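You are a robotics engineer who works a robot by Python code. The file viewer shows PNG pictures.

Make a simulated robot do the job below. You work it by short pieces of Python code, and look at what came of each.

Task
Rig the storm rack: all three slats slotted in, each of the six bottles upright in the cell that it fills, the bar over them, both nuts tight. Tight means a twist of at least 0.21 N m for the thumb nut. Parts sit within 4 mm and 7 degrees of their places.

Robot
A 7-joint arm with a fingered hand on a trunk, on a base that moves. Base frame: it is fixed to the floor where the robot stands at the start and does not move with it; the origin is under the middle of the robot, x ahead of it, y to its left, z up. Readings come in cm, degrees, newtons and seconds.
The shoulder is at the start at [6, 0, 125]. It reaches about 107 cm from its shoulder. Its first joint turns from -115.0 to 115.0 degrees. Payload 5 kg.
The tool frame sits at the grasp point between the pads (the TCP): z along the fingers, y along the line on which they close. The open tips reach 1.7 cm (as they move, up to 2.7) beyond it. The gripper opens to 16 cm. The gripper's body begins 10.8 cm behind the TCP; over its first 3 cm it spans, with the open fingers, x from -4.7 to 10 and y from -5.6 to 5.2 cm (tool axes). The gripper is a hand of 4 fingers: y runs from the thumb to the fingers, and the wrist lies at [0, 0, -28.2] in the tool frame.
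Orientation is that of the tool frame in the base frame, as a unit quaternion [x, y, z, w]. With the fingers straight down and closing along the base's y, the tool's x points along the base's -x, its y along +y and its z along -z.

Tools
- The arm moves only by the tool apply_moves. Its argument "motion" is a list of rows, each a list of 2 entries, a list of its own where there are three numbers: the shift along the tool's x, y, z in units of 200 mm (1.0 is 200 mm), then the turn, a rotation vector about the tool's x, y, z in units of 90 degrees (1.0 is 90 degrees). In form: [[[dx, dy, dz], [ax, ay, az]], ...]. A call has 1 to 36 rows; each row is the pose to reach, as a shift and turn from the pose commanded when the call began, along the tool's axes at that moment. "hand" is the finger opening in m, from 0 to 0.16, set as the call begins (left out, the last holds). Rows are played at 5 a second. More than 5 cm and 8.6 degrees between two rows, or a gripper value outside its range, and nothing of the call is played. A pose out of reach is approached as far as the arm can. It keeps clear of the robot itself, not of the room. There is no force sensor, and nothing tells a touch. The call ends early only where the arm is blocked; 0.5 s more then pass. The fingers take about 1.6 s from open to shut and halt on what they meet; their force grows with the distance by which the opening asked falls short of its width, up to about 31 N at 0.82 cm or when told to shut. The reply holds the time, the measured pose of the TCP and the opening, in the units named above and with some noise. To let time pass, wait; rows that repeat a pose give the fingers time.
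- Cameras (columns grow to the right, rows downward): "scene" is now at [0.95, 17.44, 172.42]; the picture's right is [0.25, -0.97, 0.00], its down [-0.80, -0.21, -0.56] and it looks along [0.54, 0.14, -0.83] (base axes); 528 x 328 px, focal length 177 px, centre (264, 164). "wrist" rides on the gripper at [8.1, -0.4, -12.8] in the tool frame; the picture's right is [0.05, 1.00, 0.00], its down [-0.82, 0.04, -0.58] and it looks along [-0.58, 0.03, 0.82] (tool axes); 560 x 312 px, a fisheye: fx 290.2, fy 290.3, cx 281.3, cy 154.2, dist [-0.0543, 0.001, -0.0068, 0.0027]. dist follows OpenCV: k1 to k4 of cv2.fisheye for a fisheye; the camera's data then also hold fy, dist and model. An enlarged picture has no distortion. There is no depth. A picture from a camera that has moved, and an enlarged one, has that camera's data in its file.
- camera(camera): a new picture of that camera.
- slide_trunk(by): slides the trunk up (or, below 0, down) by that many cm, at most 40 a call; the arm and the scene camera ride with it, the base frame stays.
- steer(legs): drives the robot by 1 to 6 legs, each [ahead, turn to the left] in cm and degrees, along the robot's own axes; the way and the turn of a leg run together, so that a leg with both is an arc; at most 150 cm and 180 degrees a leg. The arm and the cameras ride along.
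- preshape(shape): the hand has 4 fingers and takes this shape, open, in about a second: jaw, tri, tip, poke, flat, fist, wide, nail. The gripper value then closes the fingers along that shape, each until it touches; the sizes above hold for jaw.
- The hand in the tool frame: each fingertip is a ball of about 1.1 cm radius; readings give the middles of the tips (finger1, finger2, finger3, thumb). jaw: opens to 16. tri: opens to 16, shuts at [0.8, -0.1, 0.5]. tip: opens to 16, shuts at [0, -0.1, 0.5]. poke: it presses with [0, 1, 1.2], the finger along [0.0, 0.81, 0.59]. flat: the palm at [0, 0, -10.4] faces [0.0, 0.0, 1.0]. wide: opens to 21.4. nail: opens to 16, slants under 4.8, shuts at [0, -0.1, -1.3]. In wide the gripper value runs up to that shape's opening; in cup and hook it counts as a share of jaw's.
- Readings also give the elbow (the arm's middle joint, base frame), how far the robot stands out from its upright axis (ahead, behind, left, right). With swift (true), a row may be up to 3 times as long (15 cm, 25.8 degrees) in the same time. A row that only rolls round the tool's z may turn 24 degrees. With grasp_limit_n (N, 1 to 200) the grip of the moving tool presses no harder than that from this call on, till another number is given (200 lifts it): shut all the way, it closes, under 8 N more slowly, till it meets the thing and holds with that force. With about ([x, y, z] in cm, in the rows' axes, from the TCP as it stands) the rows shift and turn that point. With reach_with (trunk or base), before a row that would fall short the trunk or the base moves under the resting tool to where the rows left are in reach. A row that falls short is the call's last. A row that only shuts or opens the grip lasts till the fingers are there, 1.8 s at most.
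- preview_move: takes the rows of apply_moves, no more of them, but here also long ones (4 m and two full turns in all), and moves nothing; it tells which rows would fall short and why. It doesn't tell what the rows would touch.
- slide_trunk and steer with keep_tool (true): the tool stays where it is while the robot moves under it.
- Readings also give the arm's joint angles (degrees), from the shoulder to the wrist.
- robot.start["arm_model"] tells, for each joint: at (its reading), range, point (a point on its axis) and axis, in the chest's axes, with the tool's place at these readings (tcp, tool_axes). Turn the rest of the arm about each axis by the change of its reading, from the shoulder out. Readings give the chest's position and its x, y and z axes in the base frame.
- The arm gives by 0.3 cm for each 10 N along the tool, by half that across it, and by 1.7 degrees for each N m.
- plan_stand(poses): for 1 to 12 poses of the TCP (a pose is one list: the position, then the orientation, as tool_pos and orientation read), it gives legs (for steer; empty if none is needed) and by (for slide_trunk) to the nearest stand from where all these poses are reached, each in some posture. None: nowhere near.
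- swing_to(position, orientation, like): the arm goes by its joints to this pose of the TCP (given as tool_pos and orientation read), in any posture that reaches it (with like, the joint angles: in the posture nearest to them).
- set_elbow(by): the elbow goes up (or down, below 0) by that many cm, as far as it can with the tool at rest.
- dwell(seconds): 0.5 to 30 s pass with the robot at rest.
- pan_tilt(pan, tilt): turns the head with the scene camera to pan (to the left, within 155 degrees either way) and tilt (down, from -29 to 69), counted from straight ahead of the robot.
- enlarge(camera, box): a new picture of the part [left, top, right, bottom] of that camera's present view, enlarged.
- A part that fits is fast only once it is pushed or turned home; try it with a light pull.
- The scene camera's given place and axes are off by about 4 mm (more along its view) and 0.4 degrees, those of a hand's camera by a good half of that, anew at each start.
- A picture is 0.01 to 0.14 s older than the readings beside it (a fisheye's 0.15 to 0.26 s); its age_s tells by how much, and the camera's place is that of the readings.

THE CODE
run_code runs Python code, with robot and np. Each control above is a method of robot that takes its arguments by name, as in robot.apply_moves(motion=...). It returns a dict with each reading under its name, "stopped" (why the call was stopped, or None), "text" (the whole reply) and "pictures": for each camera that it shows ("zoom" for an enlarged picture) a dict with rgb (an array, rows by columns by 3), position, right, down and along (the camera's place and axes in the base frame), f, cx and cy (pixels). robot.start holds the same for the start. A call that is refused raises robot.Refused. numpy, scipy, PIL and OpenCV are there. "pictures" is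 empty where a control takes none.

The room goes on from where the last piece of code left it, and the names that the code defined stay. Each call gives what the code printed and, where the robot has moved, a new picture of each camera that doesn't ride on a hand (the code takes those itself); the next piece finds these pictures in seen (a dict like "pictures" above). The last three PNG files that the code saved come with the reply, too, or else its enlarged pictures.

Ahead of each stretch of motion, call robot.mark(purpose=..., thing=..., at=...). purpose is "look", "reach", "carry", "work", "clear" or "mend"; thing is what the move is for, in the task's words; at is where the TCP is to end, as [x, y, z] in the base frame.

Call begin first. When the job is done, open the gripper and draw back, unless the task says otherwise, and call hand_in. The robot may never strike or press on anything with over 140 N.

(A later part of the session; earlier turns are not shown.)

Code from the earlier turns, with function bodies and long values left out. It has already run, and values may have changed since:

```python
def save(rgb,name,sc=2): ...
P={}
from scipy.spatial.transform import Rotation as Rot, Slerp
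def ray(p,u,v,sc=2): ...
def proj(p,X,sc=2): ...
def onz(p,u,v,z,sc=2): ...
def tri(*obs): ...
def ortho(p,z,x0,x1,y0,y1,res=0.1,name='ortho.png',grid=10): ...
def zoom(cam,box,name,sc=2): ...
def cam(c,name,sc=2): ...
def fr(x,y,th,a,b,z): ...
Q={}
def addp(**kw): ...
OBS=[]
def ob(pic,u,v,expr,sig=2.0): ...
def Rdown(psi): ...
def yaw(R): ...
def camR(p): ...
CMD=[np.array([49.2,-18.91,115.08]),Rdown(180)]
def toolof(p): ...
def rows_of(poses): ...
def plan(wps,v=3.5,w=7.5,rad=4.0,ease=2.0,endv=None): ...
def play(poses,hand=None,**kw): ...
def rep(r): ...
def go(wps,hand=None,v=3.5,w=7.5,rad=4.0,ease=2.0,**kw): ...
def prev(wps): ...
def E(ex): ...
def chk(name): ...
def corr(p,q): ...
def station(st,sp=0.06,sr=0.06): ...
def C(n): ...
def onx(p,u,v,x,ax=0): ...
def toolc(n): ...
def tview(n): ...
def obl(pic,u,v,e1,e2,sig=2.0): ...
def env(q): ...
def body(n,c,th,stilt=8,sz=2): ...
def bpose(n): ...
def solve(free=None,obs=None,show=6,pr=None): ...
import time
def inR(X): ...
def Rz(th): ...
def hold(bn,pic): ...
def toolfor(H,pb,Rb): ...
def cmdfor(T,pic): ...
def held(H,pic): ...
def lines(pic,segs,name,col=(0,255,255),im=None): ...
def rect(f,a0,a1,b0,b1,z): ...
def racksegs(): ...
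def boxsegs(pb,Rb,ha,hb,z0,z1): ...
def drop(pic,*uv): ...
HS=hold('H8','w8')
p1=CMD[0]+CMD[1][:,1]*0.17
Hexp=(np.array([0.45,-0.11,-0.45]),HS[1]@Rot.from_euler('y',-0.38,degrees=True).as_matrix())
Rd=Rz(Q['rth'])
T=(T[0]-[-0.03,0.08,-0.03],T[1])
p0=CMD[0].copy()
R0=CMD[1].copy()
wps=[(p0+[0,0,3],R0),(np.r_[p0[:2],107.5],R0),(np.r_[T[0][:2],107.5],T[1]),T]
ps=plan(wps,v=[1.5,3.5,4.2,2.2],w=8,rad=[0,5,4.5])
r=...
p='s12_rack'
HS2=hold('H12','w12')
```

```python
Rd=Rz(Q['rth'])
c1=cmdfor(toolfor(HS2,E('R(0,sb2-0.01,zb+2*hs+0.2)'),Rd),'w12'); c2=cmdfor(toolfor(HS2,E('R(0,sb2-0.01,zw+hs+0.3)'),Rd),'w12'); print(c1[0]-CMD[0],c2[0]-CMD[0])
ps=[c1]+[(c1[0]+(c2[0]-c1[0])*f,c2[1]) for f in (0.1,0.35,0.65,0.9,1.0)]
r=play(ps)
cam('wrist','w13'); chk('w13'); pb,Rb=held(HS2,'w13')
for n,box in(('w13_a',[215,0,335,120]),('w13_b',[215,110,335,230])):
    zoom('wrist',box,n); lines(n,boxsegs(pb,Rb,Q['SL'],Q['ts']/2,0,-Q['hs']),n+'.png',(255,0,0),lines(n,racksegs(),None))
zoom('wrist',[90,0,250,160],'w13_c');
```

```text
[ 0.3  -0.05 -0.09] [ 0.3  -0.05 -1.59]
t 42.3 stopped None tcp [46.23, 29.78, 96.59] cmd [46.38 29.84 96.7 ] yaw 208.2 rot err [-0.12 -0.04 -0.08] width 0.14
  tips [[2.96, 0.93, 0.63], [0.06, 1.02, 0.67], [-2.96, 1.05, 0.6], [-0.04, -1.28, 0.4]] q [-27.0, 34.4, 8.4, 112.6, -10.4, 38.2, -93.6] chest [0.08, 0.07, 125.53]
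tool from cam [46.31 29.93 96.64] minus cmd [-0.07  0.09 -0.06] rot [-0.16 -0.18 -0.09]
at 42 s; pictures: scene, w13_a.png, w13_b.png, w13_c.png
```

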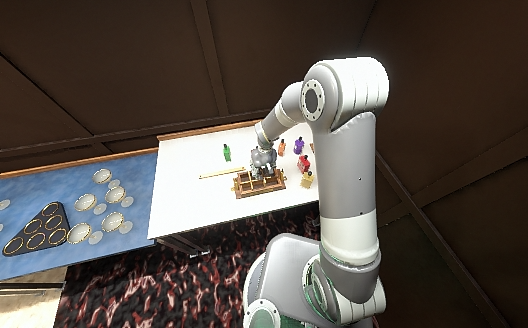

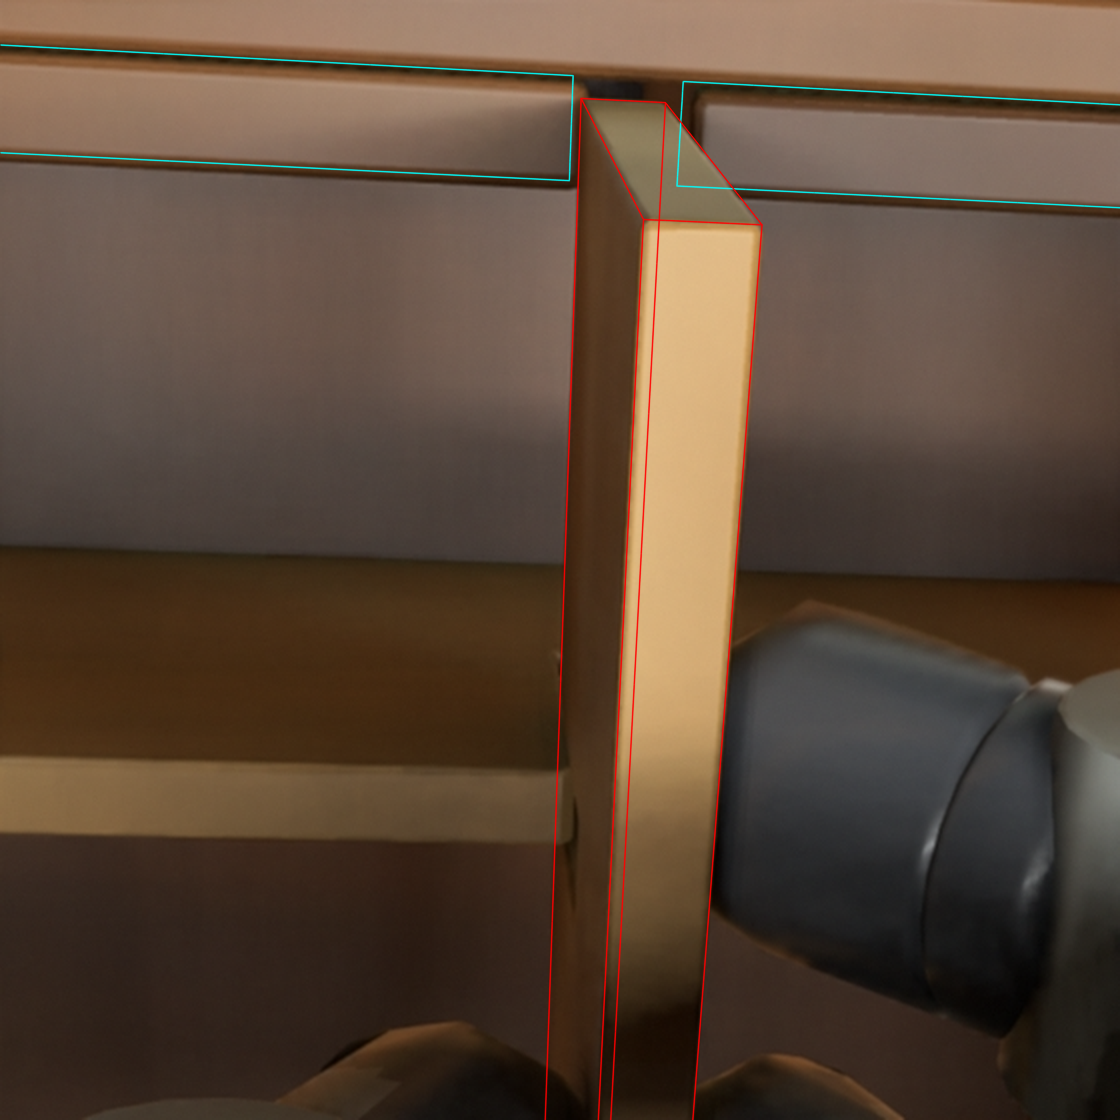

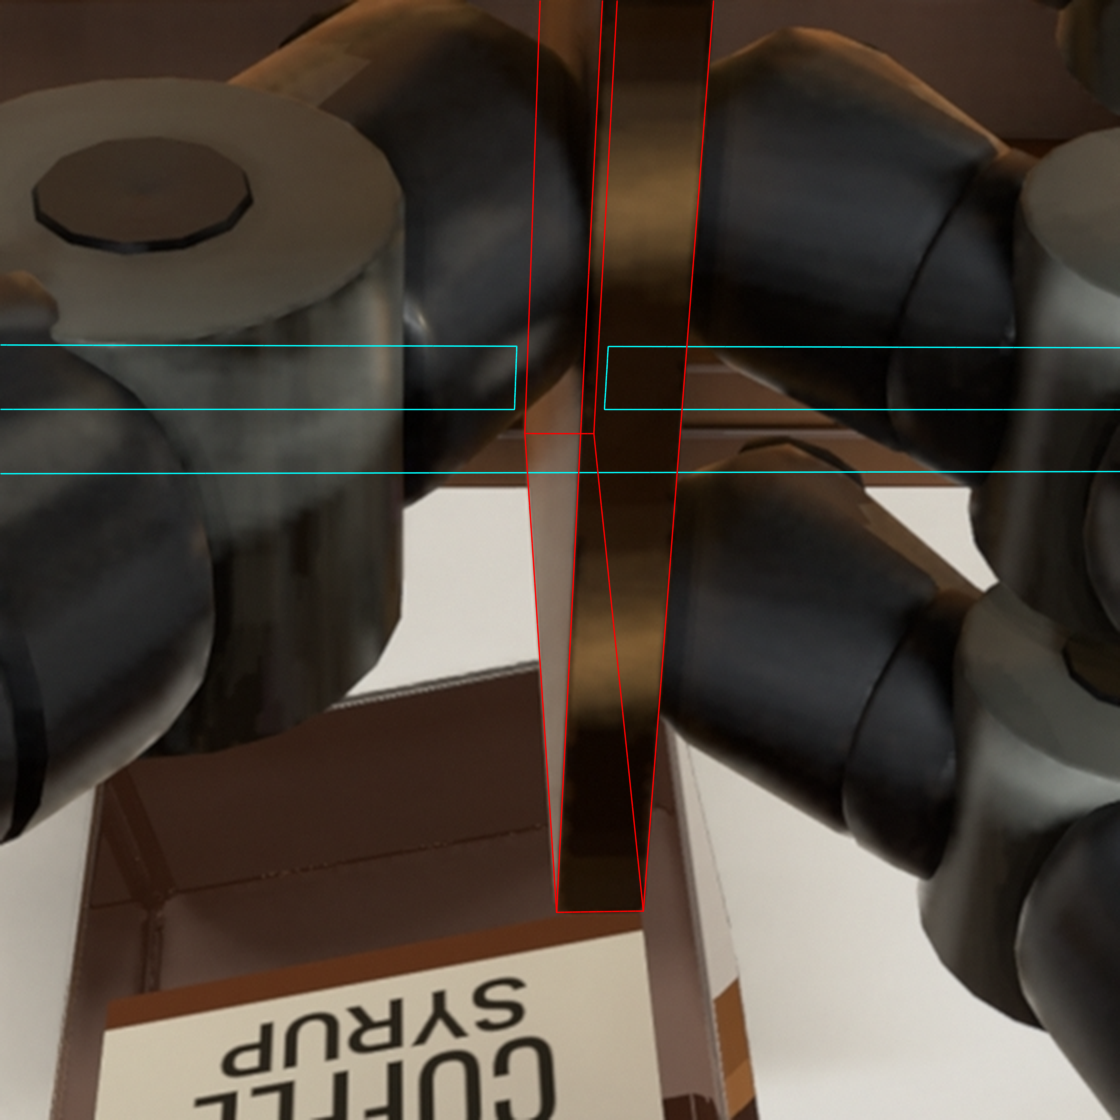

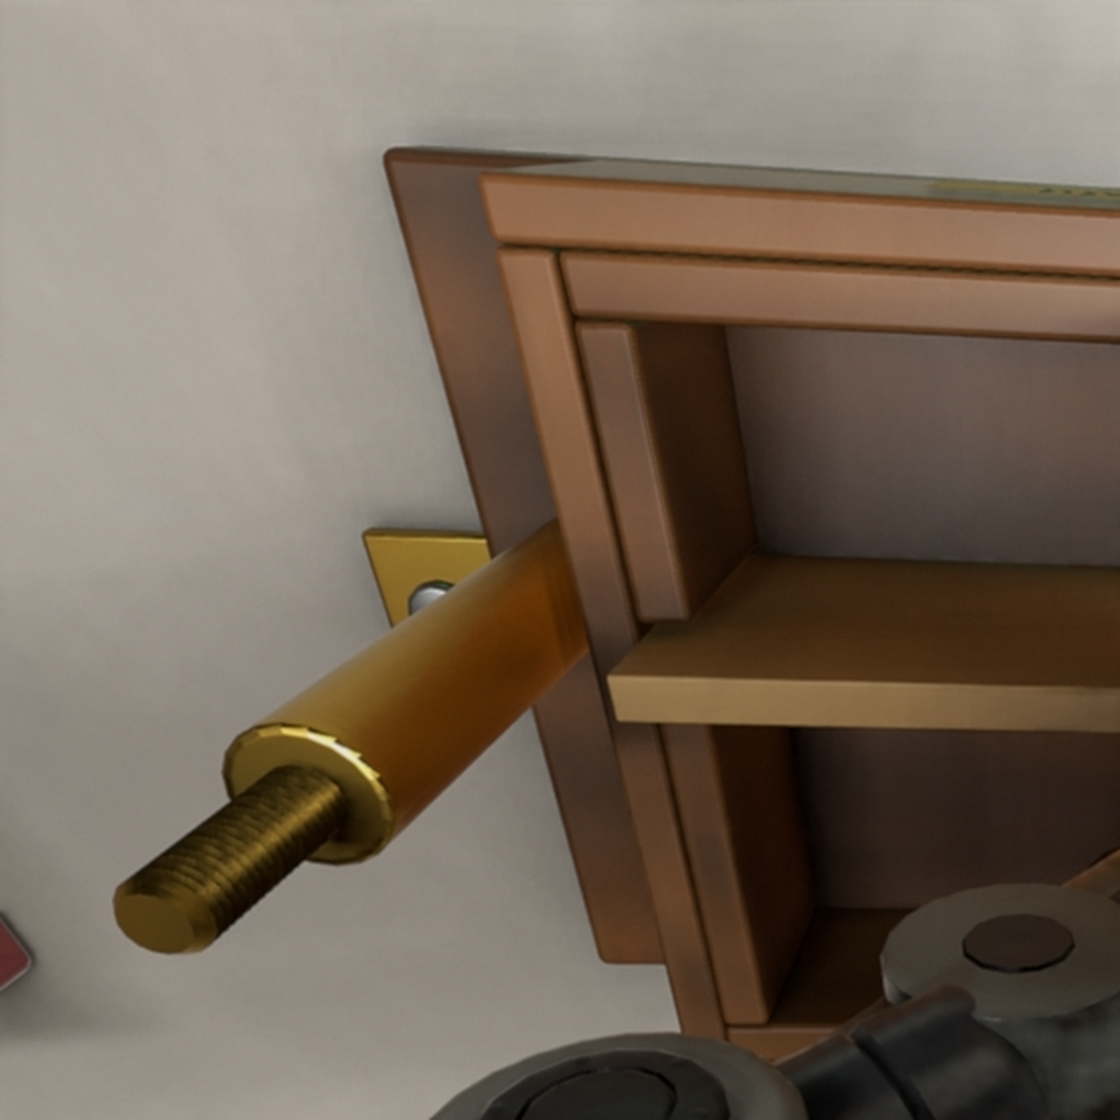

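```python
zoom('wrist',[320,0,480,160],'w13_d'); station('w13',0.1,0.1)
p='w13_a'
for u,v,e in [(587,83,'R(-Ai-lt,sb2-sw/2,zw)'),(697,90,'R(-Ai-lt,sb2+sw/2,zw)')]: ob(p,u,v,e,3)
for u,v in [(10,160),(1110,216)]: obl(p,u,v,'R(-Ai,-Bi,zw)','R(-Ai,Bi,zw)',3)
for u,v in [(10,546),(950,578)]: obl(p,u,v,'LQ(-LL,-ts/2,-hs)','LQ(LL,-ts/2,-hs)',3)
for u,v in [(470,488),(920,486)]: obl('w13_b',u,v,'R(A0,-B1,zw)','R(A0,B1,zw)',3)
p='w13_c'
for u,v,e in [(479,174,'R(-A0,-B1,zw)'),(383,157,'R(-A0,-B0,zb)'),(559,250,'R(-Ai-lt,-Bi-lt,zw)'),(575,319,'R(-Ai,-Bi-lt,zw)'),(691,621,'R(sa-sw/2,-Bi,zw)'),(307,794,'R(ap,-Bp,zs)'),(155,922,'R(ap,-Bp,zp)'),(607,674,'LQ(LL,-ts/2,0)'),(617,720,'LQ(LL,ts/2,0)'),(602,963,'R(A0,-B0,zb)'),(724,1024,'R(Ai,-Bi-lt,zw)'),(814,909,'R(Ai,-Bi,zb)')]: ob(p,u,v,e,3)
solve(free=[k for k in Q if k.startswith('w13')],obs=[o for o in OBS if o[0].startswith('w13')],pr=['w13'],show=3)
pb,Rb=held(HS2,'w13'); print(toolc('w13')[0]-CMD[0])
for a,z in((-1,0),(1,0),(-1,-1),(1,-1)): print(inR(pb+Rb@[a*Q['SL'],0,z*Q['hs']]))
lines('w13_d',racksegs(),'w13_d.png');
```

```text
w13_dx=0.02±0.03, w13_ex=-0.07±0.09, w13_dy=-0.06±0.03, w13_ey=0.02±0.09, w13_dz=-0.16±0.03, w13_ez=0.09±0.06
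rms 0.8417253950761244
w13_c (383, 157) R(-A0,-B0,zb) [-0.63 -6.22]
w13_c (575, 319) R(-Ai,-Bi-lt,zw) [-2.39 -3.28]
w13_c (814, 909) R(Ai,-Bi,zb) [ 3.19 -2.46]
[-0.07  0.03 -0.23]
[-5.6  -1.96 96.88]
[ 5.52 -1.91 96.91]
[-5.58 -1.93 91.33]
[ 5.54 -1.89 91.37]
at 42 s; pictures: w13_d.png
```

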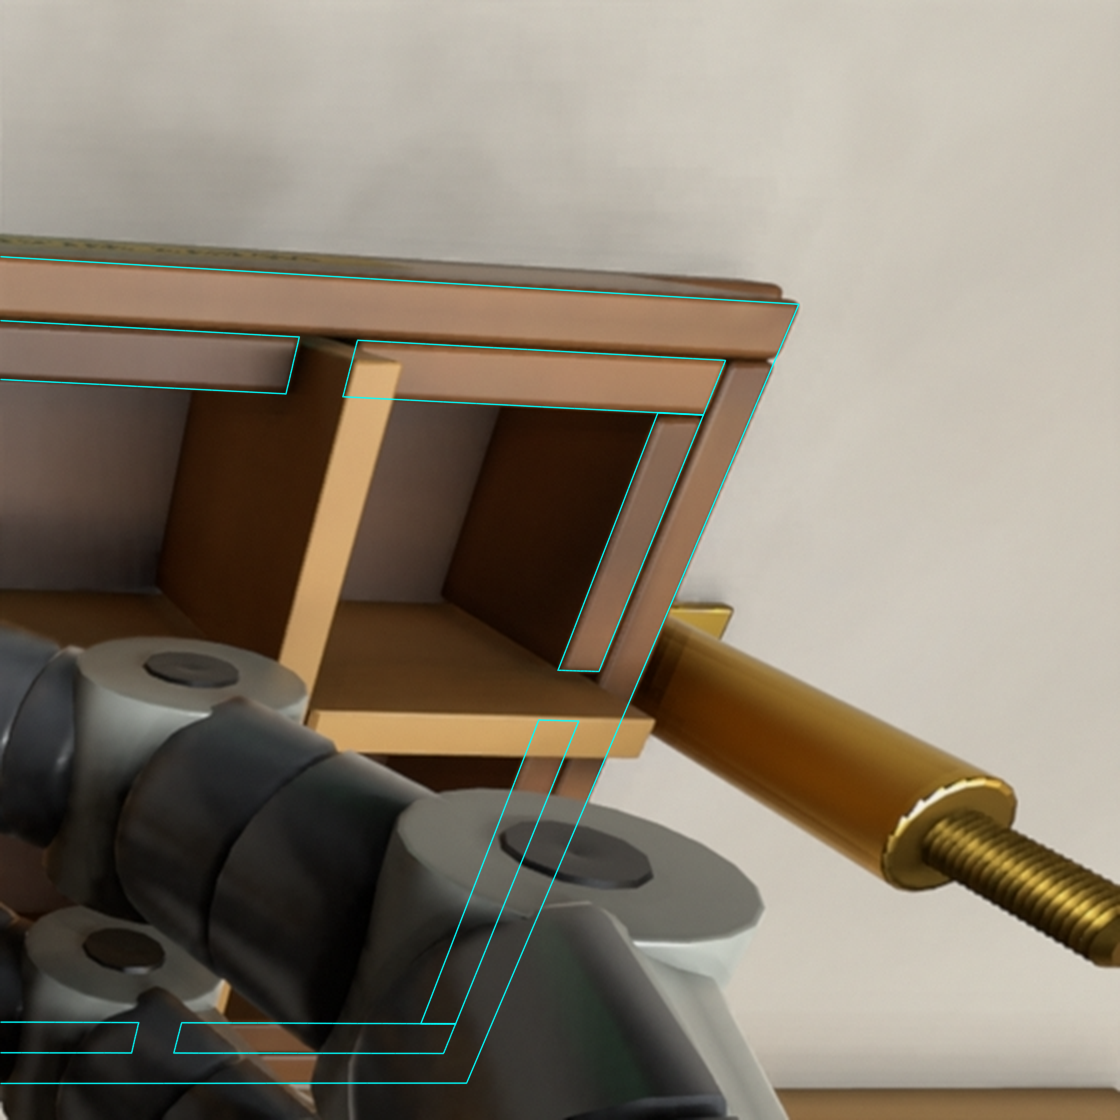

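```python
zend=Q['LQz']+1.3-HS2[0][2]
c1=cmdfor(toolfor(HS2,E('R(-0.01,sb2-0.01,zw+hs+0.18)'),Rd),'w13'); c2=cmdfor(toolfor(HS2,E('R(-0.01,sb2-0.01,%f)'%zend),Rd),'w13'); print(c1[0]-CMD[0],c2[0]-CMD[0])
ps=[c1]+[(c1[0]+(c2[0]-c1[0])*f,c2[1]) for f in (0.07,0.2,0.4,0.62,0.82,0.95,1.0)]
r=play(ps)
cam('wrist','w14'); chk('w14'); pb,Rb=held(HS2,'w14')
lines('w14',boxsegs(pb,Rb,Q['SL'],Q['ts']/2,0,-Q['hs']),'w14.png',(255,0,0)); zoom('scene',[222,150,298,202],'s14_rack');
```

```text
[-0.04  0.12 -0.1 ] [-0.04  0.12 -2.48]
t 44.2 stopped None tcp [46.25, 29.93, 94.1] cmd [46.35 29.96 94.22] yaw 207.7 rot err [ 0.15 -0.09  0.13] width 0.12
  tips [[2.96, 0.93, 0.63], [0.06, 1.02, 0.67], [-2.96, 1.05, 0.6], [-0.04, -1.28, 0.4]] q [-27.9, 37.5, 7.7, 112.0, -10.5, 35.4, -91.4] chest [0.08, 0.06, 125.53]
tool from cam [46.45 29.98 94.04] minus cmd [ 0.1   0.02 -0.18] rot [ 0.2  -0.25  0.07]
at 44 s; pictures: scene, w14.png, s14_rack.png
```

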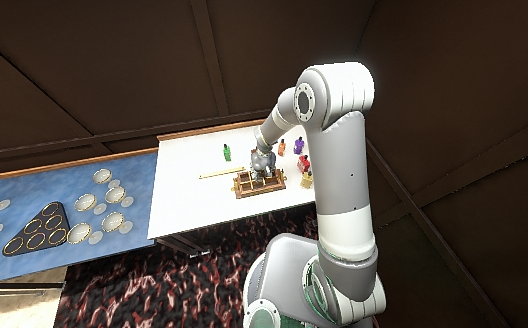

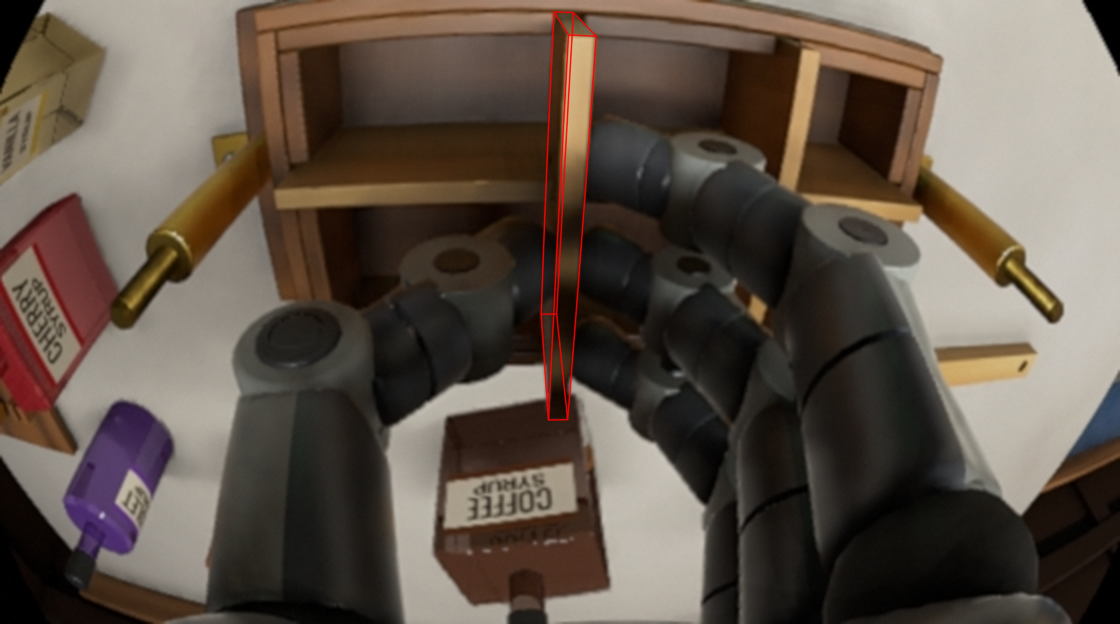

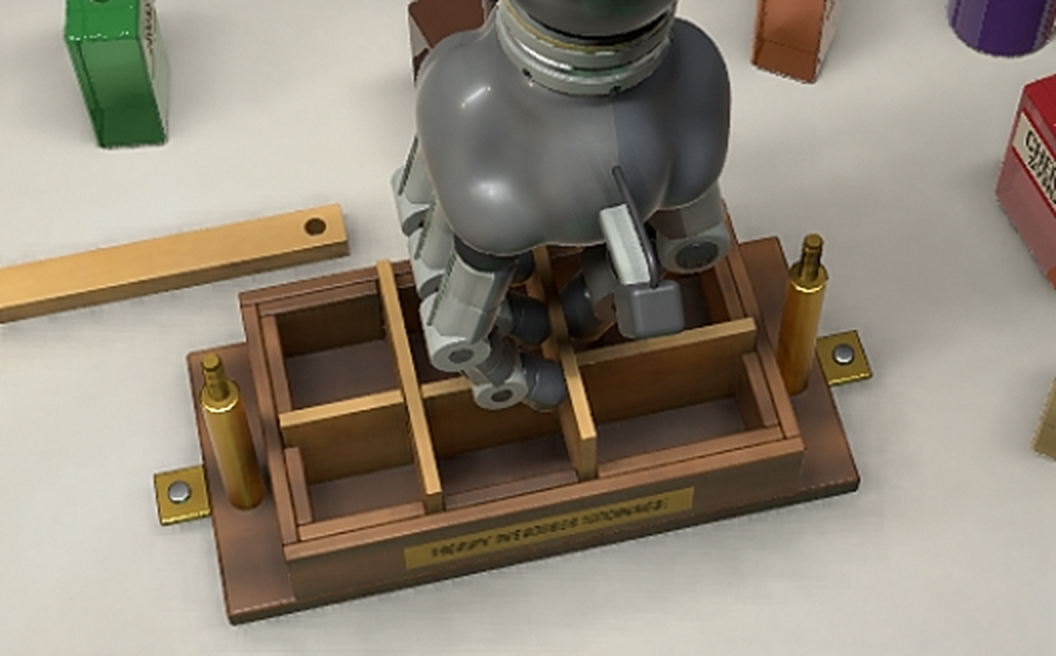

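```python
robot.mark(purpose='clear',thing='second short slat',at=CMD[0].round(1).tolist())
r=play([(CMD[0],CMD[1])],hand=1.4)
cam('wrist','w15')
print('expected ends',proj(C('w15'),E('R(-SL,sb2,zb+hs)')),proj(C('w15'),E('R(SL,sb2,zb+hs)')))
zoom('scene',[212,138,248,166],'s15_green'); zoom('scene',[272,132,320,192],'s15_r')
```

```text
t 45.4 stopped None tcp [46.26, 29.95, 94.08] cmd [46.35 29.96 94.22] yaw 207.7 rot err [ 0.18 -0.2   0.13] width 1.34
  tips [[2.99, 1.66, 0.56], [0.01, 1.59, 0.63], [-2.94, 1.73, 0.51], [-0.02, -2.01, 0.39]] q [-27.9, 37.5, 7.7, 112.1, -10.5, 35.3, -91.4] chest [0.09, 0.06, 125.53]
expected ends [577.56  20.22] [557.88 377.57]
at 45 s; pictures: scene, w15.png, s15_green.png, s15_r.png
```

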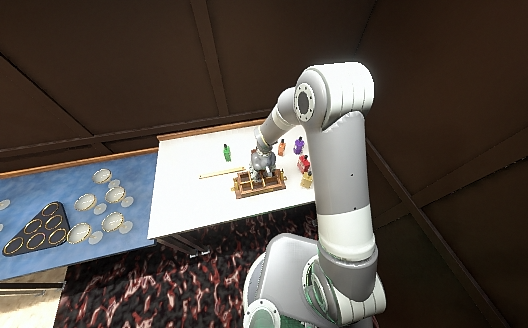

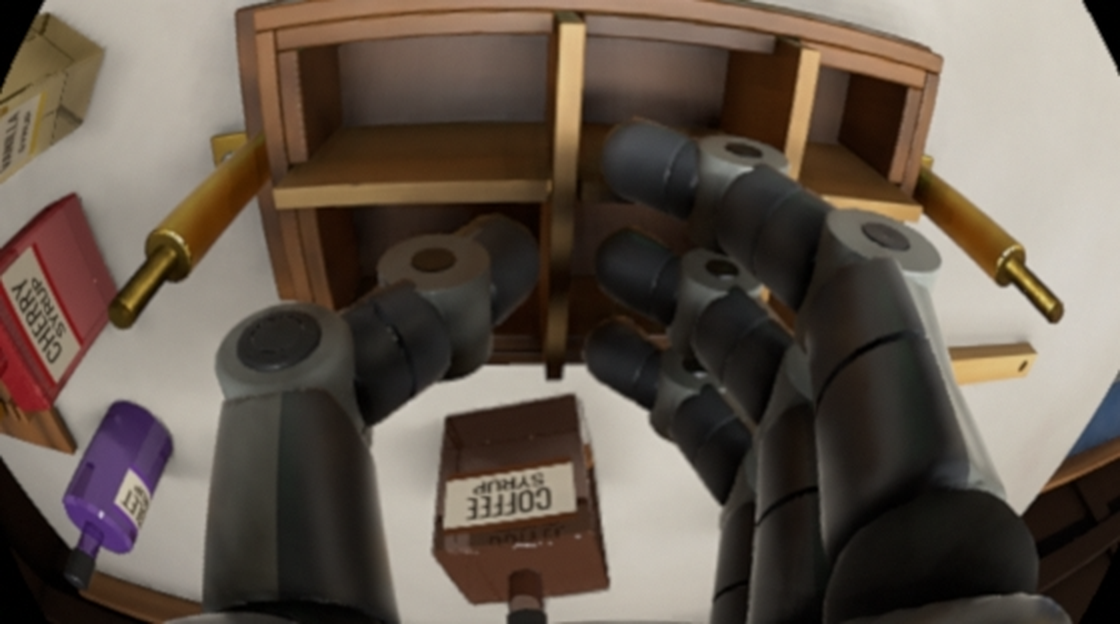

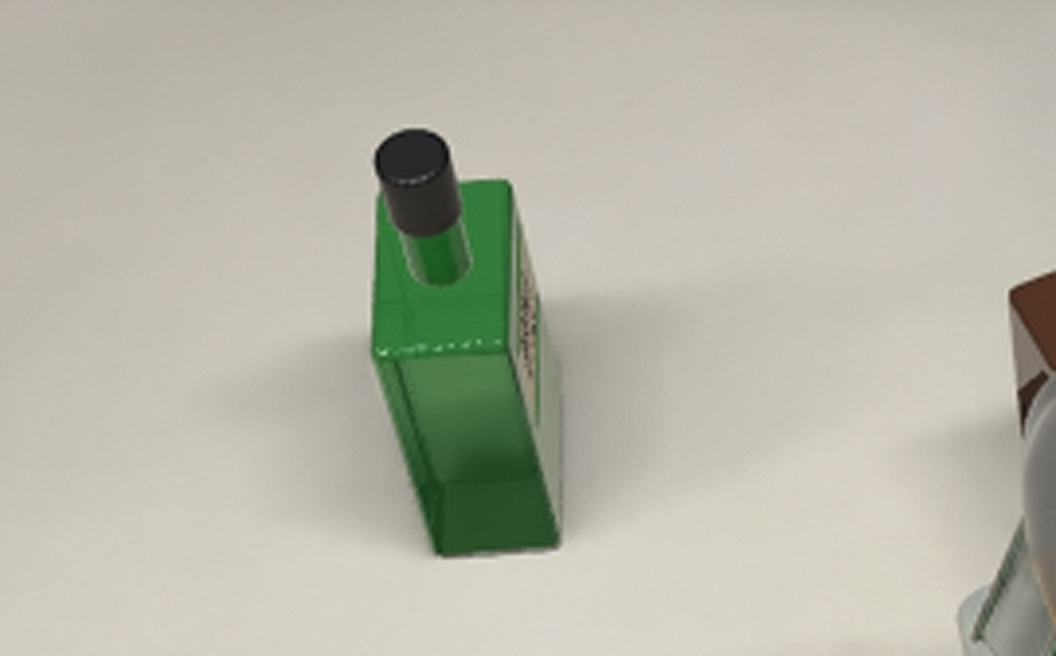

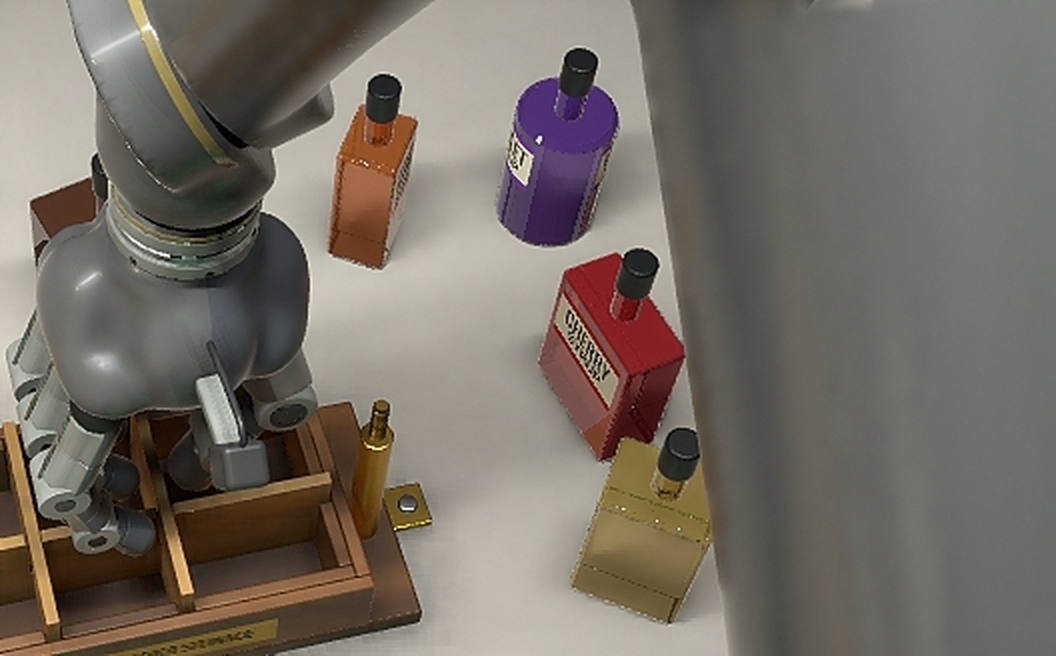

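```python
_env1=env
BOT=['co','ch','va','or','gr','vi']
def env(q):
    e=_env1(q)
    for n in BOT:
        if n+'th' in q:
            e[n.upper()+'_']=(lambda n: lambda a,b,z: fr(q[n+'x'],q[n+'y'],q[n+'th'],a*q[n+'A'],b*q[n+'B'],z))(n)
    if 'barx' in q: e['BAR']=lambda a,b,z: fr(q['barx'],q['bary'],q['barth'],a,b,z)
    return e
addp(coth=37,coA=2.6,coB=3.3,chth=33,chA=3.3,chB=1.6,vath=-5,vaA=2,vaB=2.6,orx=68,ory=23.5,orth=5,orA=2,orB=1.6,grx=57,gry=54,grth=13,grA=2.6,grB=1.6,vix=72,viy=14,zh=94.5,
     barx=46,bary=53,barth=28,barW=1.1,barL=13.3,barH=11.9)
station('s15',0.05,0.04); station('s0',0.05,0.04)
def many(p,sig,L):
    for u,v,e in L: ob(p,u,v,e,sig)
many('w12_cof',7,[(255,568,'CO_(-1,-1,zh)'),(818,470,'CO_(-1,1,zh)'),(881,718,'CO_(1,1,zh)'),(383,806,'CO_(1,-1,zh)'),(581,965,'V(cox,coy,zc)')])
for u,v in [(570,56),(670,34)]: obl('w12_cof',u,v,'CO_(-1,-1,zt)','CO_(-1,1,zt)',5)
many('w4_cof',7,[(74,304,'CO_(-1,1,zt)'),(394,246,'CO_(1,1,zt)'),(813,462,'CO_(1,1,zh)')])
many('w0_coffee',6,[(240,540,'CO_(-1,-1,zt)'),(492,417,'CO_(-1,1,zt)'),(826,543,'CO_(-1,1,zh)'),(505,680,'CO_(-1,-1,zh)'),(514,797,'CO_(1,-1,zh)'),(886,557,'GR_(1,-1,zt)'),(970,412,'GR_(-1,-1,zt)')])
many('s0_bot',2.5,[(374,214,'CO_(1,1,zh)'),(487,171,'CO_(1,-1,zh)'),(532,238,'CO_(-1,-1,zh)'),(425,374,'CO_(-1,1,zt)'),(530,331,'CO_(-1,-1,zt)'),
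  (896,588,'VA_(-1,1,zt)'),(993,622,'VA_(-1,-1,zt)'),(943,443,'VA_(1,1,zh)'),(1052,476,'VA_(1,-1,zh)'),
  (749,136,'OR_(1,-1,zh)'),(729,184,'OR_(-1,-1,zh)'),(672,173,'OR_(-1,1,zh)'),(662,268,'OR_(-1,1,zt)'),(713,281,'OR_(-1,-1,zt)'),(716,102,'V(orx,ory,zc)'),(906,77,'V(vix,viy,zc)'),(105,152,'V(grx,gry,zc)')])
many('w1_cherry',8,[(425,412,'CH_(-1,-1,zh)'),(708,375,'CH_(-1,1,zh)'),(535,937,'CH_(1,1,zh)'),(305,962,'CH_(1,-1,zh)'),(145,375,'CH_(-1,-1,zt)'),(90,778,'CH_(1,-1,zt)')])
many('w4_bot',6,[(642,368,'CH_(-1,1,zt)'),(972,346,'CH_(1,1,zt)'),(644,770,'CH_(-1,1,zh)'),(1041,745,'CH_(1,1,zh)'),(663,862,'CH_(-1,-1,zh)'),(1040,843,'CH_(1,-1,zh)'),
  (325,224,'VA_(-1,1,zt)'),(488,308,'VA_(1,1,zt)'),(180,352,'VA_(-1,-1,zt)'),(250,628,'VA_(-1,1,zh)'),(458,714,'VA_(1,1,zh)'),(85,760,'VA_(-1,-1,zh)')])
many('s0_tray',3,[(124,325,'CH_(1,1,zh)'),(187,301,'CH_(1,-1,zh)'),(272,422,'CH_(-1,-1,zh)'),(171,553,'CH_(-1,1,zt)'),(95,432,'CH_(1,1,zt)'),(145,71,'V(vix,viy,zc)')])
many('w0_gold',6,[(268,394,'VA_(-1,-1,zt)'),(168,586,'VA_(1,-1,zt)'),(500,497,'VA_(-1,-1,zh)'),(766,563,'VA_(-1,1,zh)')])
many('w1_rack',6,[(703,210,'VA_(-1,-1,zh)'),(550,706,'VA_(1,1,zh)'),(777,499,'VA_(-1,1,zh)'),(250,613,'VA_(1,-1,zt)'),(331,744,'VA_(1,1,zt)')])
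many('w8_e',4,[(985,247,'OR_(-1,-1,zt)'),(828,440,'OR_(-1,-1,zh)'),(950,470,'OR_(-1,1,zh)'),(912,537,'OR_(1,1,zh)'),(800,504,'OR_(1,-1,zh)'),(776,625,'V(orx,ory,zc)'),(323,632,'V(vix,viy,zc)')])
many('w12_l',3,[(396,449,'V(vix,viy,zc)'),(203,262,'V(chx,chy,zc)')])
many('s15_green',4,[(511,179,'GR_(1,-1,zh)'),(506,352,'GR_(-1,-1,zh)'),(372,358,'GR_(-1,1,zh)'),(438,557,'GR_(-1,1,zt)'),(561,547,'GR_(-1,-1,zt)'),(412,155,'V(grx,gry,zc)')])
many('s15_r',2.2,[(384,83,'V(orx,ory,zc)'),(581,57,'V(vix,viy,zc)'),(640,260,'V(chx,chy,zc)'),(682,441,'V(vax,vay,zc)'),(381,405,'R(ap,-Bp,zp)'),(408,504,'R(0,-Bs,zsc)')])
many('w12_bar',4,[(664,575,'BAR(0,barH,zbar)'),(808,506,'BAR(-barW,barL,zbar)'),(710,638,'BAR(barW,barL,zbar)'),(713,443,'BAR(-barW,barL,zt)')])
many('w4_c',3,[(858,264,'BAR(0,-barH,zbar)'),(705,406,'BAR(-barW,-barL,zbar)'),(907,420,'BAR(barW,-barL,zbar)'),(646,387,'BAR(-barW,-barL,zt)')])
many('w5_c',3,[(681,317,'BAR(0,-barH,zbar)'),(556,435,'BAR(-barW,-barL,zbar)'),(717,443,'BAR(barW,-barL,zbar)'),(501,416,'BAR(-barW,-barL,zt)')])
many('w9_b',3,[(767,623,'BAR(0,-barH,zbar)')]); many('s0_table',1.5,[(268,333,'BAR(0,barH,zbar)'),(454,297,'BAR(0,-barH,zbar)')])
t0=time.time(); solve(pr=['co','ch','va','or','gr','vi','z','bar','wt','wr','r','n1','n2'],show=8); print(time.time()-t0)
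for n in BOT: print(n,inR([Q[n+'x'],Q[n+'y'],0]), (2*Q[n+'A'],2*Q[n+'B']) if n+'A' in Q else '')
h=Q['ts']/2; print('rows',Q['sa']-h+Q['Ai'],Q['Ai']-Q['sa']-h,'cols',Q['Bi']-Q['sb1']-h,Q['sb1']-Q['sb2']-2*h,Q['sb2']-h+Q['Bi'])
```

```text
wtx=-0.09±0.07, wrx=0.18±0.06, wty=0.10±0.10, wry=-0.22±0.07, wtz=0.19±0.12, wrz=0.04±0.08, zt=86.00±0.16, rx=44.88±0.06, ry=31.24±0.06, rth=27.85±0.09, zb=87.14±0.16, zw=91.09±0.15, zs=95.83±0.15, zp=98.43±0.15, zsc=86.61±0.17, ztr=87.18±0.16, n1x=79.39±0.12, n1y=-1.48±0.09, n2x=77.15±0.11, n2y=-7.84±0.09, zn=88.71±0.17, zc=98.41±0.15, chx=60.63±0.07, chy=9.82±0.07, vax=50.95±0.07, vay=6.69±0.07, cox=60.15±0.07, coy=36.11±0.07, zbar=87.34±0.16, coth=41.62±0.51, coA=2.60±0.04, coB=3.37±0.03, chth=37.37±0.53, chA=3.40±0.03, chB=1.54±0.03, vath=-8.67±0.51, vaA=2.00±0.03, vaB=2.61±0.03, orx=68.60±0.10, ory=23.84±0.08, orth=-6.22±1.13, orA=2.00±0.08, orB=1.56±0.04, grx=57.07±0.11, gry=53.74±0.11, grth=20.21±1.00, grA=2.63±0.06, grB=1.57±0.05, vix=72.96±0.12, viy=14.39±0.09, zh=94.32±0.15, barx=46.16±0.08, bary=53.16±0.10, barth=27.95±0.15, barW=1.03±0.01, barL=13.17±0.06, barH=11.89±0.05
rms 0.7314514738676938
w0_gold (727, 712) V(vax,vay,zc) [-4.75 12.13]
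w1_nut (769, 125) S1(Sn+nw/2,ts/2,ztr+nd) [-0.49  7.88]
w0_rack2 (445, 1093) R(A0,-B0,zb) [-2.4   3.68]
s0_tray (461, 589) T(-TA,TB,ztr) [ 5.4  -0.38]
w0_gold (950, 272) R(-A0,-B0,zb) [7.61 2.72]
s0_bot (729, 184) OR_(-1,-1,zh) [-2.82  4.08]
w13_c (383, 157) R(-A0,-B0,zb) [-0.36 -5.9 ]
s8_rack (421, 415) H8(-SL,0,0) [ 0.27 -4.11]
25.304739713668823
co [15.77 -2.82  0.  ] (np.float64(5.206138180340541), np.float64(6.738713636212505))
ch [  3.92 -26.3    0.  ] (np.float64(6.7916529843823445), np.float64(3.0778178189094576))
va [ -6.1  -24.54   0.  ] (np.float64(4.007112833575021), np.float64(5.22646392282758))
or [ 17.51 -17.62   0.  ] (np.float64(3.9941736282264997), np.float64(3.122086556616455))
gr [21.29 14.21  0.  ] (np.float64(5.26177278683622), np.float64(3.138210624817979))
vi [ 16.95 -28.02   0.  ] 
rows 3.6243811701164246 5.769639197958548 cols 4.536341834620044 5.716797147901533 7.246846486995313
at 45 s; pictures: none, as the robot has not moved
```

```python
def Rtool(psi,rho=0): return Rz(psi-180)@Rot.from_euler('x',rho,degrees=True).as_matrix()@Rdown(180)
aN=(Q['sa']-h-Q['Ai'])/2; aF=(Q['Ai']+Q['sa']+h)/2; bL=(Q['Bi']+Q['sb1']+h)/2; bM=(Q['sb1']+Q['sb2'])/2; bR=(Q['sb2']-h-Q['Bi'])/2
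CELL=dict(co=(aF,bR),ch=(aN-0.06,bR),vi=(aF,bM),gr=(aN-0.06,bM),va=(aF,bL)); CELL['or']=(aN-0.06,bL)
NAME=dict(co='coffee bottle',ch='cherry bottle',vi='violet bottle',gr='green bottle',va='vanilla bottle'); NAME['or']='orange bottle'
HB=Q['zc']-Q['zt']; print(CELL,HB)
def handsph(w,wo=None):
    S=[]
    for x in(3,0,-3):
        ww=w if x==0 or wo is None else wo
        t=np.array([x,1.08+0.47*ww,0.63]); d=t+[0,1.95,-1.85]; pp=np.array([x,5.3+0.33*ww,-4.7])
        S+=[(t+(d-t)*f,1.12+0.12*f) for f in(0,.33,.66,1)]+[(d+(pp-d)*f,1.25) for f in(.33,.66,1)]
    t=np.array([0,-1.3-0.49*w,0.37]); d=t+[0,-1.15,-2.0]; pp=np.array([0,-5.4-0.28*w,-5.0])
    S+=[(t+(d-t)*f,1.3+0.15*f) for f in(0,.5,1)]+[(d+(pp-d)*f,1.5) for f in(.33,.66,1)]
    return S
def clear(p,R,S,cyls):
    m=(99,None)
    for c,rad in S:
        X=p+R@c
        for nm,(cx,cy,cr,top) in cyls.items():
            dr=max(np.hypot(X[0]-cx,X[1]-cy)-cr,0); dz=max(X[2]-top,0); d=np.hypot(dr,dz)-rad
            if d<m[0]: m=(round(float(d),2),nm)
    return m
RHO=3.0; PIN=np.array([0,-0.05,0.5]); GD=0.95
def capgrip(xy,ztop,psi): R=Rtool(psi,RHO); return np.r_[xy[:2],ztop-GD]-R@PIN,R
cyl={'pl':(*E('R(ap,Bp,0)')[:2],0.42,Q['zp']),'pr':(*E('R(ap,-Bp,0)')[:2],0.42,Q['zp'])}
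for n in ['co','ch','vi','gr','or','va']:
    xy=E('R(%f,%f,0)'%CELL[n]); out=[]
    for psi in range(118,299,15):
        p,R=capgrip(xy,Q['zb']+HB,psi); out.append('%d:%.1f'%(psi,min(clear(p,R,handsph(1.5,0.8),cyl)[0],clear(p,R,handsph(2.7),cyl)[0])))
    print(n,' '.join(out)); cyl[n]=(xy[0],xy[1],0.9,Q['zb']+HB)
OFF=np.array([0.0,0.08,-0.17])
g=capgrip([Q['cox'],Q['coy']],Q['zc'],218); g=(g[0]-OFF,g[1])
robot.mark(purpose='reach',thing='coffee bottle',at=g[0].round(1).tolist())
p0=CMD[0].copy(); R0=CMD[1].copy()
ps=plan([(np.r_[p0[:2],103.5],R0),(np.r_[g[0][:2],103.5],g[1]),g],v=[2.6,3.5,1.6],w=8,rad=[5,3])
print(len(ps)); r=play(ps,hand=3.4)
cam('wrist','w16'); chk('w16'); zoom('wrist',[195,20,385,210],'w16_a'); zoom('scene',[222,140,298,202],'s16_rack')
```

```text
{'co': (np.float64(2.1051539254123752), np.float64(-5.712496171969114)), 'ch': (np.float64(-3.237782939333437), np.float64(-5.712496171969114)), 'vi': (np.float64(2.1051539254123752), np.float64(1.3552523261876344)), 'gr': (np.float64(-3.237782939333437), np.float64(1.3552523261876344)), 'va': (np.float64(2.1051539254123752), np.float64(7.067748498156749)), 'or': (np.float64(-3.237782939333437), np.float64(7.067748498156749))} 12.412785985275534
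co 118:4.2 133:3.7 148:3.0 163:2.3 178:2.0 193:2.1 208:2.7 223:3.4 238:4.2 253:3.6 268:2.8 283:2.3 298:1.7
ch 118:-0.3 133:0.0 148:-0.8 163:-1.0 178:-0.4 193:0.1 208:0.8 223:1.6 238:1.8 253:1.5 268:0.7 283:-0.0 298:-0.3
vi 118:2.3 133:3.1 148:3.0 163:2.5 178:2.0 193:1.3 208:1.0 223:1.3 238:2.0 253:2.9 268:3.8 283:3.0 298:2.2
gr 118:-0.3 133:0.0 148:-0.8 163:-1.0 178:-0.4 193:0.1 208:0.8 223:1.3 238:2.0 253:1.5 268:0.7 283:-0.0 298:-0.3
or 118:0.3 133:-0.1 148:0.0 163:0.8 178:0.8 193:0.2 208:-0.1 223:-0.1 238:-0.0 253:0.5 268:0.9 283:1.7 298:1.1
va 118:-0.3 133:-0.0 148:0.7 163:1.1 178:0.7 193:0.2 208:-0.1 223:0.1 238:-0.4 253:-1.0 268:-0.8 283:0.0 298:-0.3
13
t 48.3 stopped None tcp [59.99, 35.92, 97.77] cmd [60.13 36.05 98.13] yaw 218.0 rot err [-0.15  0.    0.04] width 3.3
  tips [[3.02, 2.75, 0.62], [0.02, 2.74, 0.55], [-3.06, 2.69, 0.68], [-0.03, -2.91, 0.41]] q [-26.6, 49.8, 8.7, 79.4, -20.6, 60.1, -109.2] chest [0.07, 0.12, 125.36]
tool from cam [60.08 35.91 97.9 ] minus cmd [-0.06 -0.14 -0.23] rot [-0.13 -0.2  -0.07]
at 48 s; pictures: scene, w16.png, w16_a.png, s16_rack.png
```

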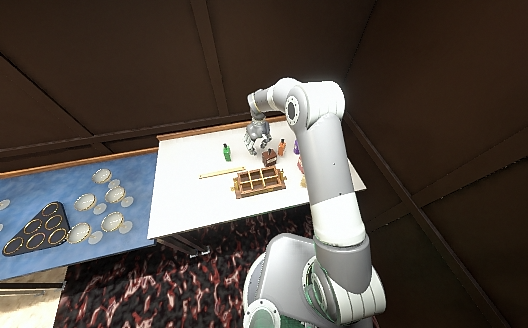

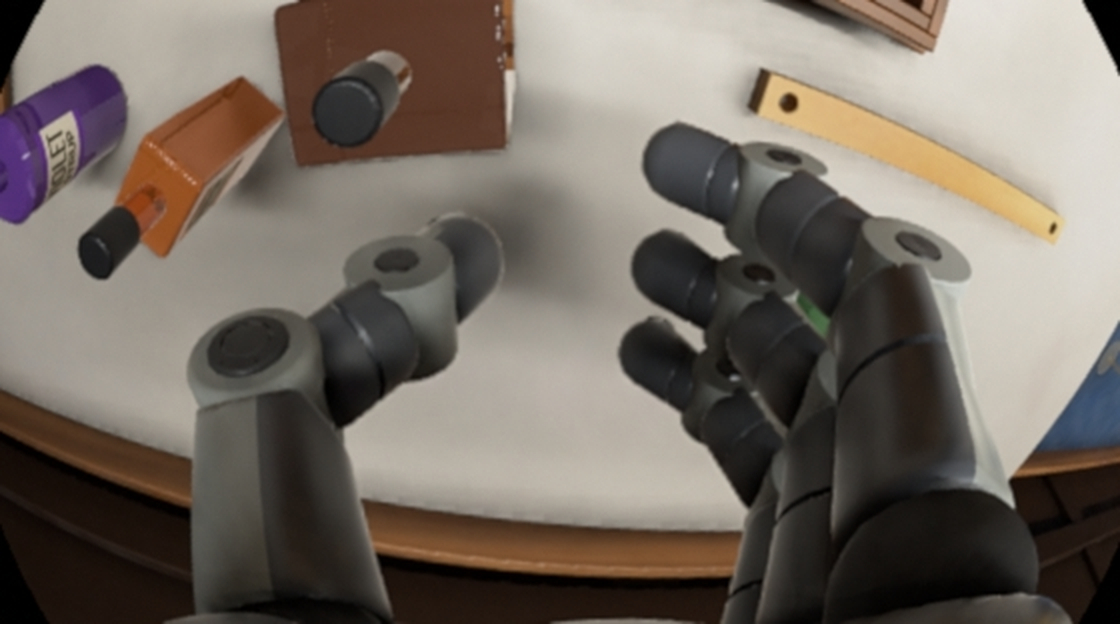

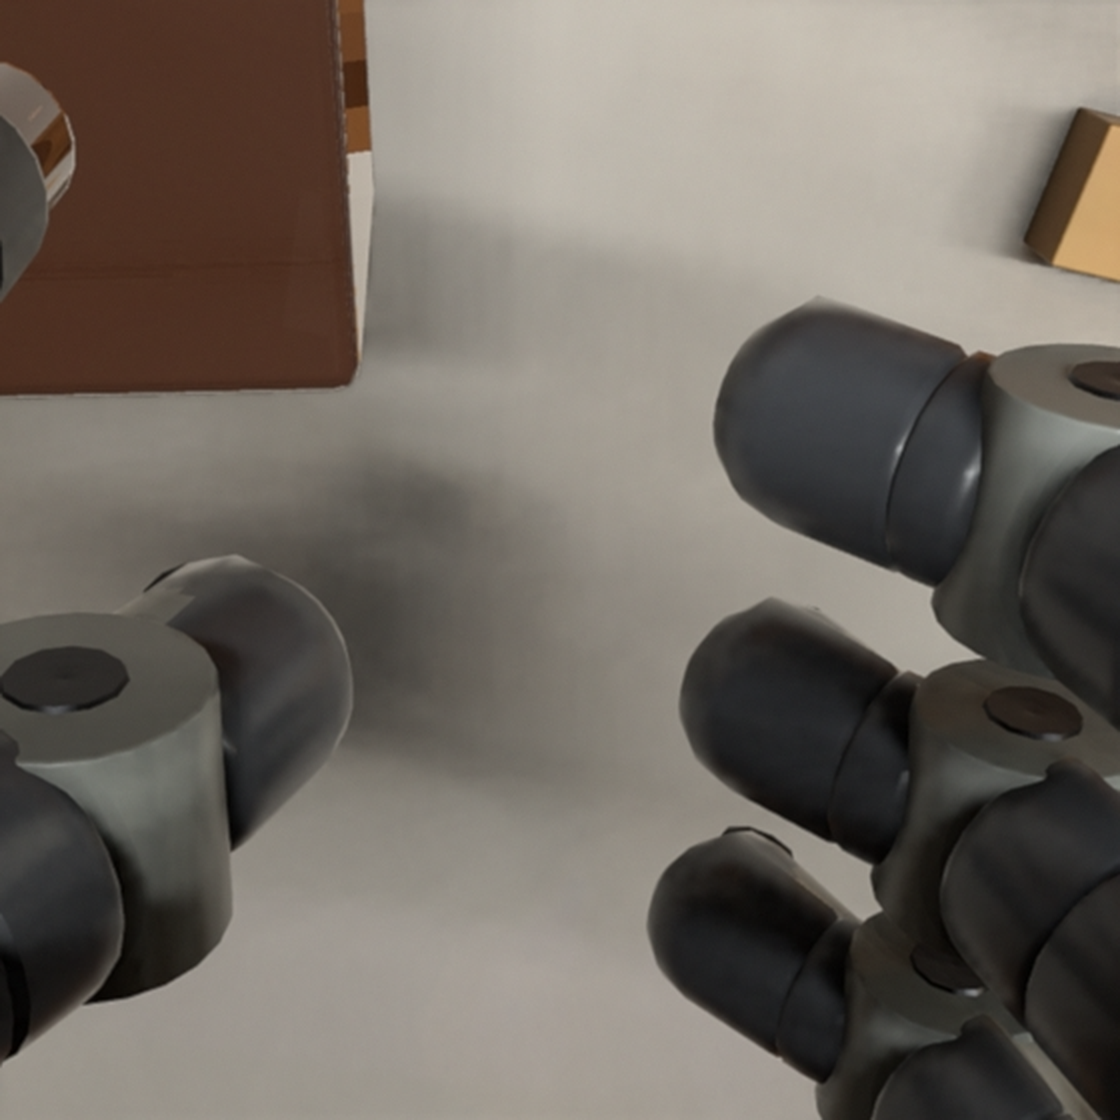

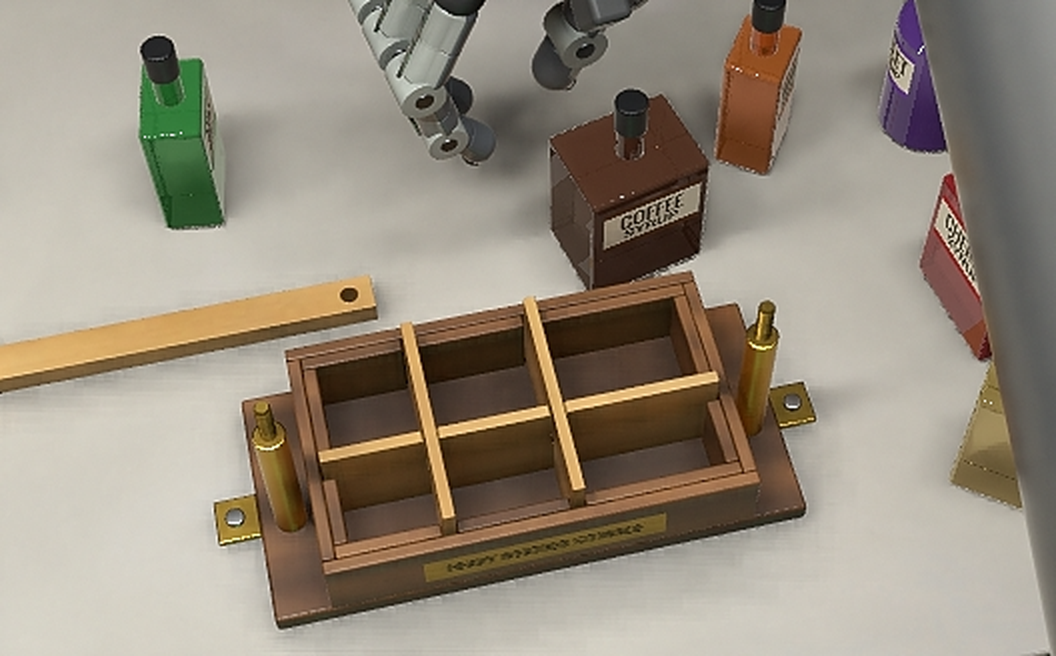

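```python
zoom('wrist',[120,0,270,110],'w16_b'); zoom('wrist',[20,25,150,150],'w16_c'); zoom('wrist',[360,0,545,130],'w16_d')
station('w16',0.1,0.1); station('s16',0.05,0.04)
for n,e in dict(gr='V(grx,gry,zc)',o='V(orx,ory,zc)',hole='BAR(0,-barH,zbar)',post='R(ap,-Bp,zp)').items(): print(n,proj(C('s16_rack'),E(e)))
print(onz(C('s16_rack'),631,100,Q['zc']),onz(C('w16'),347,111,Q['zc']))
```

```text
gr [157.83  48.78]
o [770.01  -3.09]
hole [349.75 294.95]
post [767.15 306.25]
[59.96 29.3  98.41] [59.62 28.99 98.41]
at 48 s; pictures: w16_b.png, w16_c.png, w16_d.png
```

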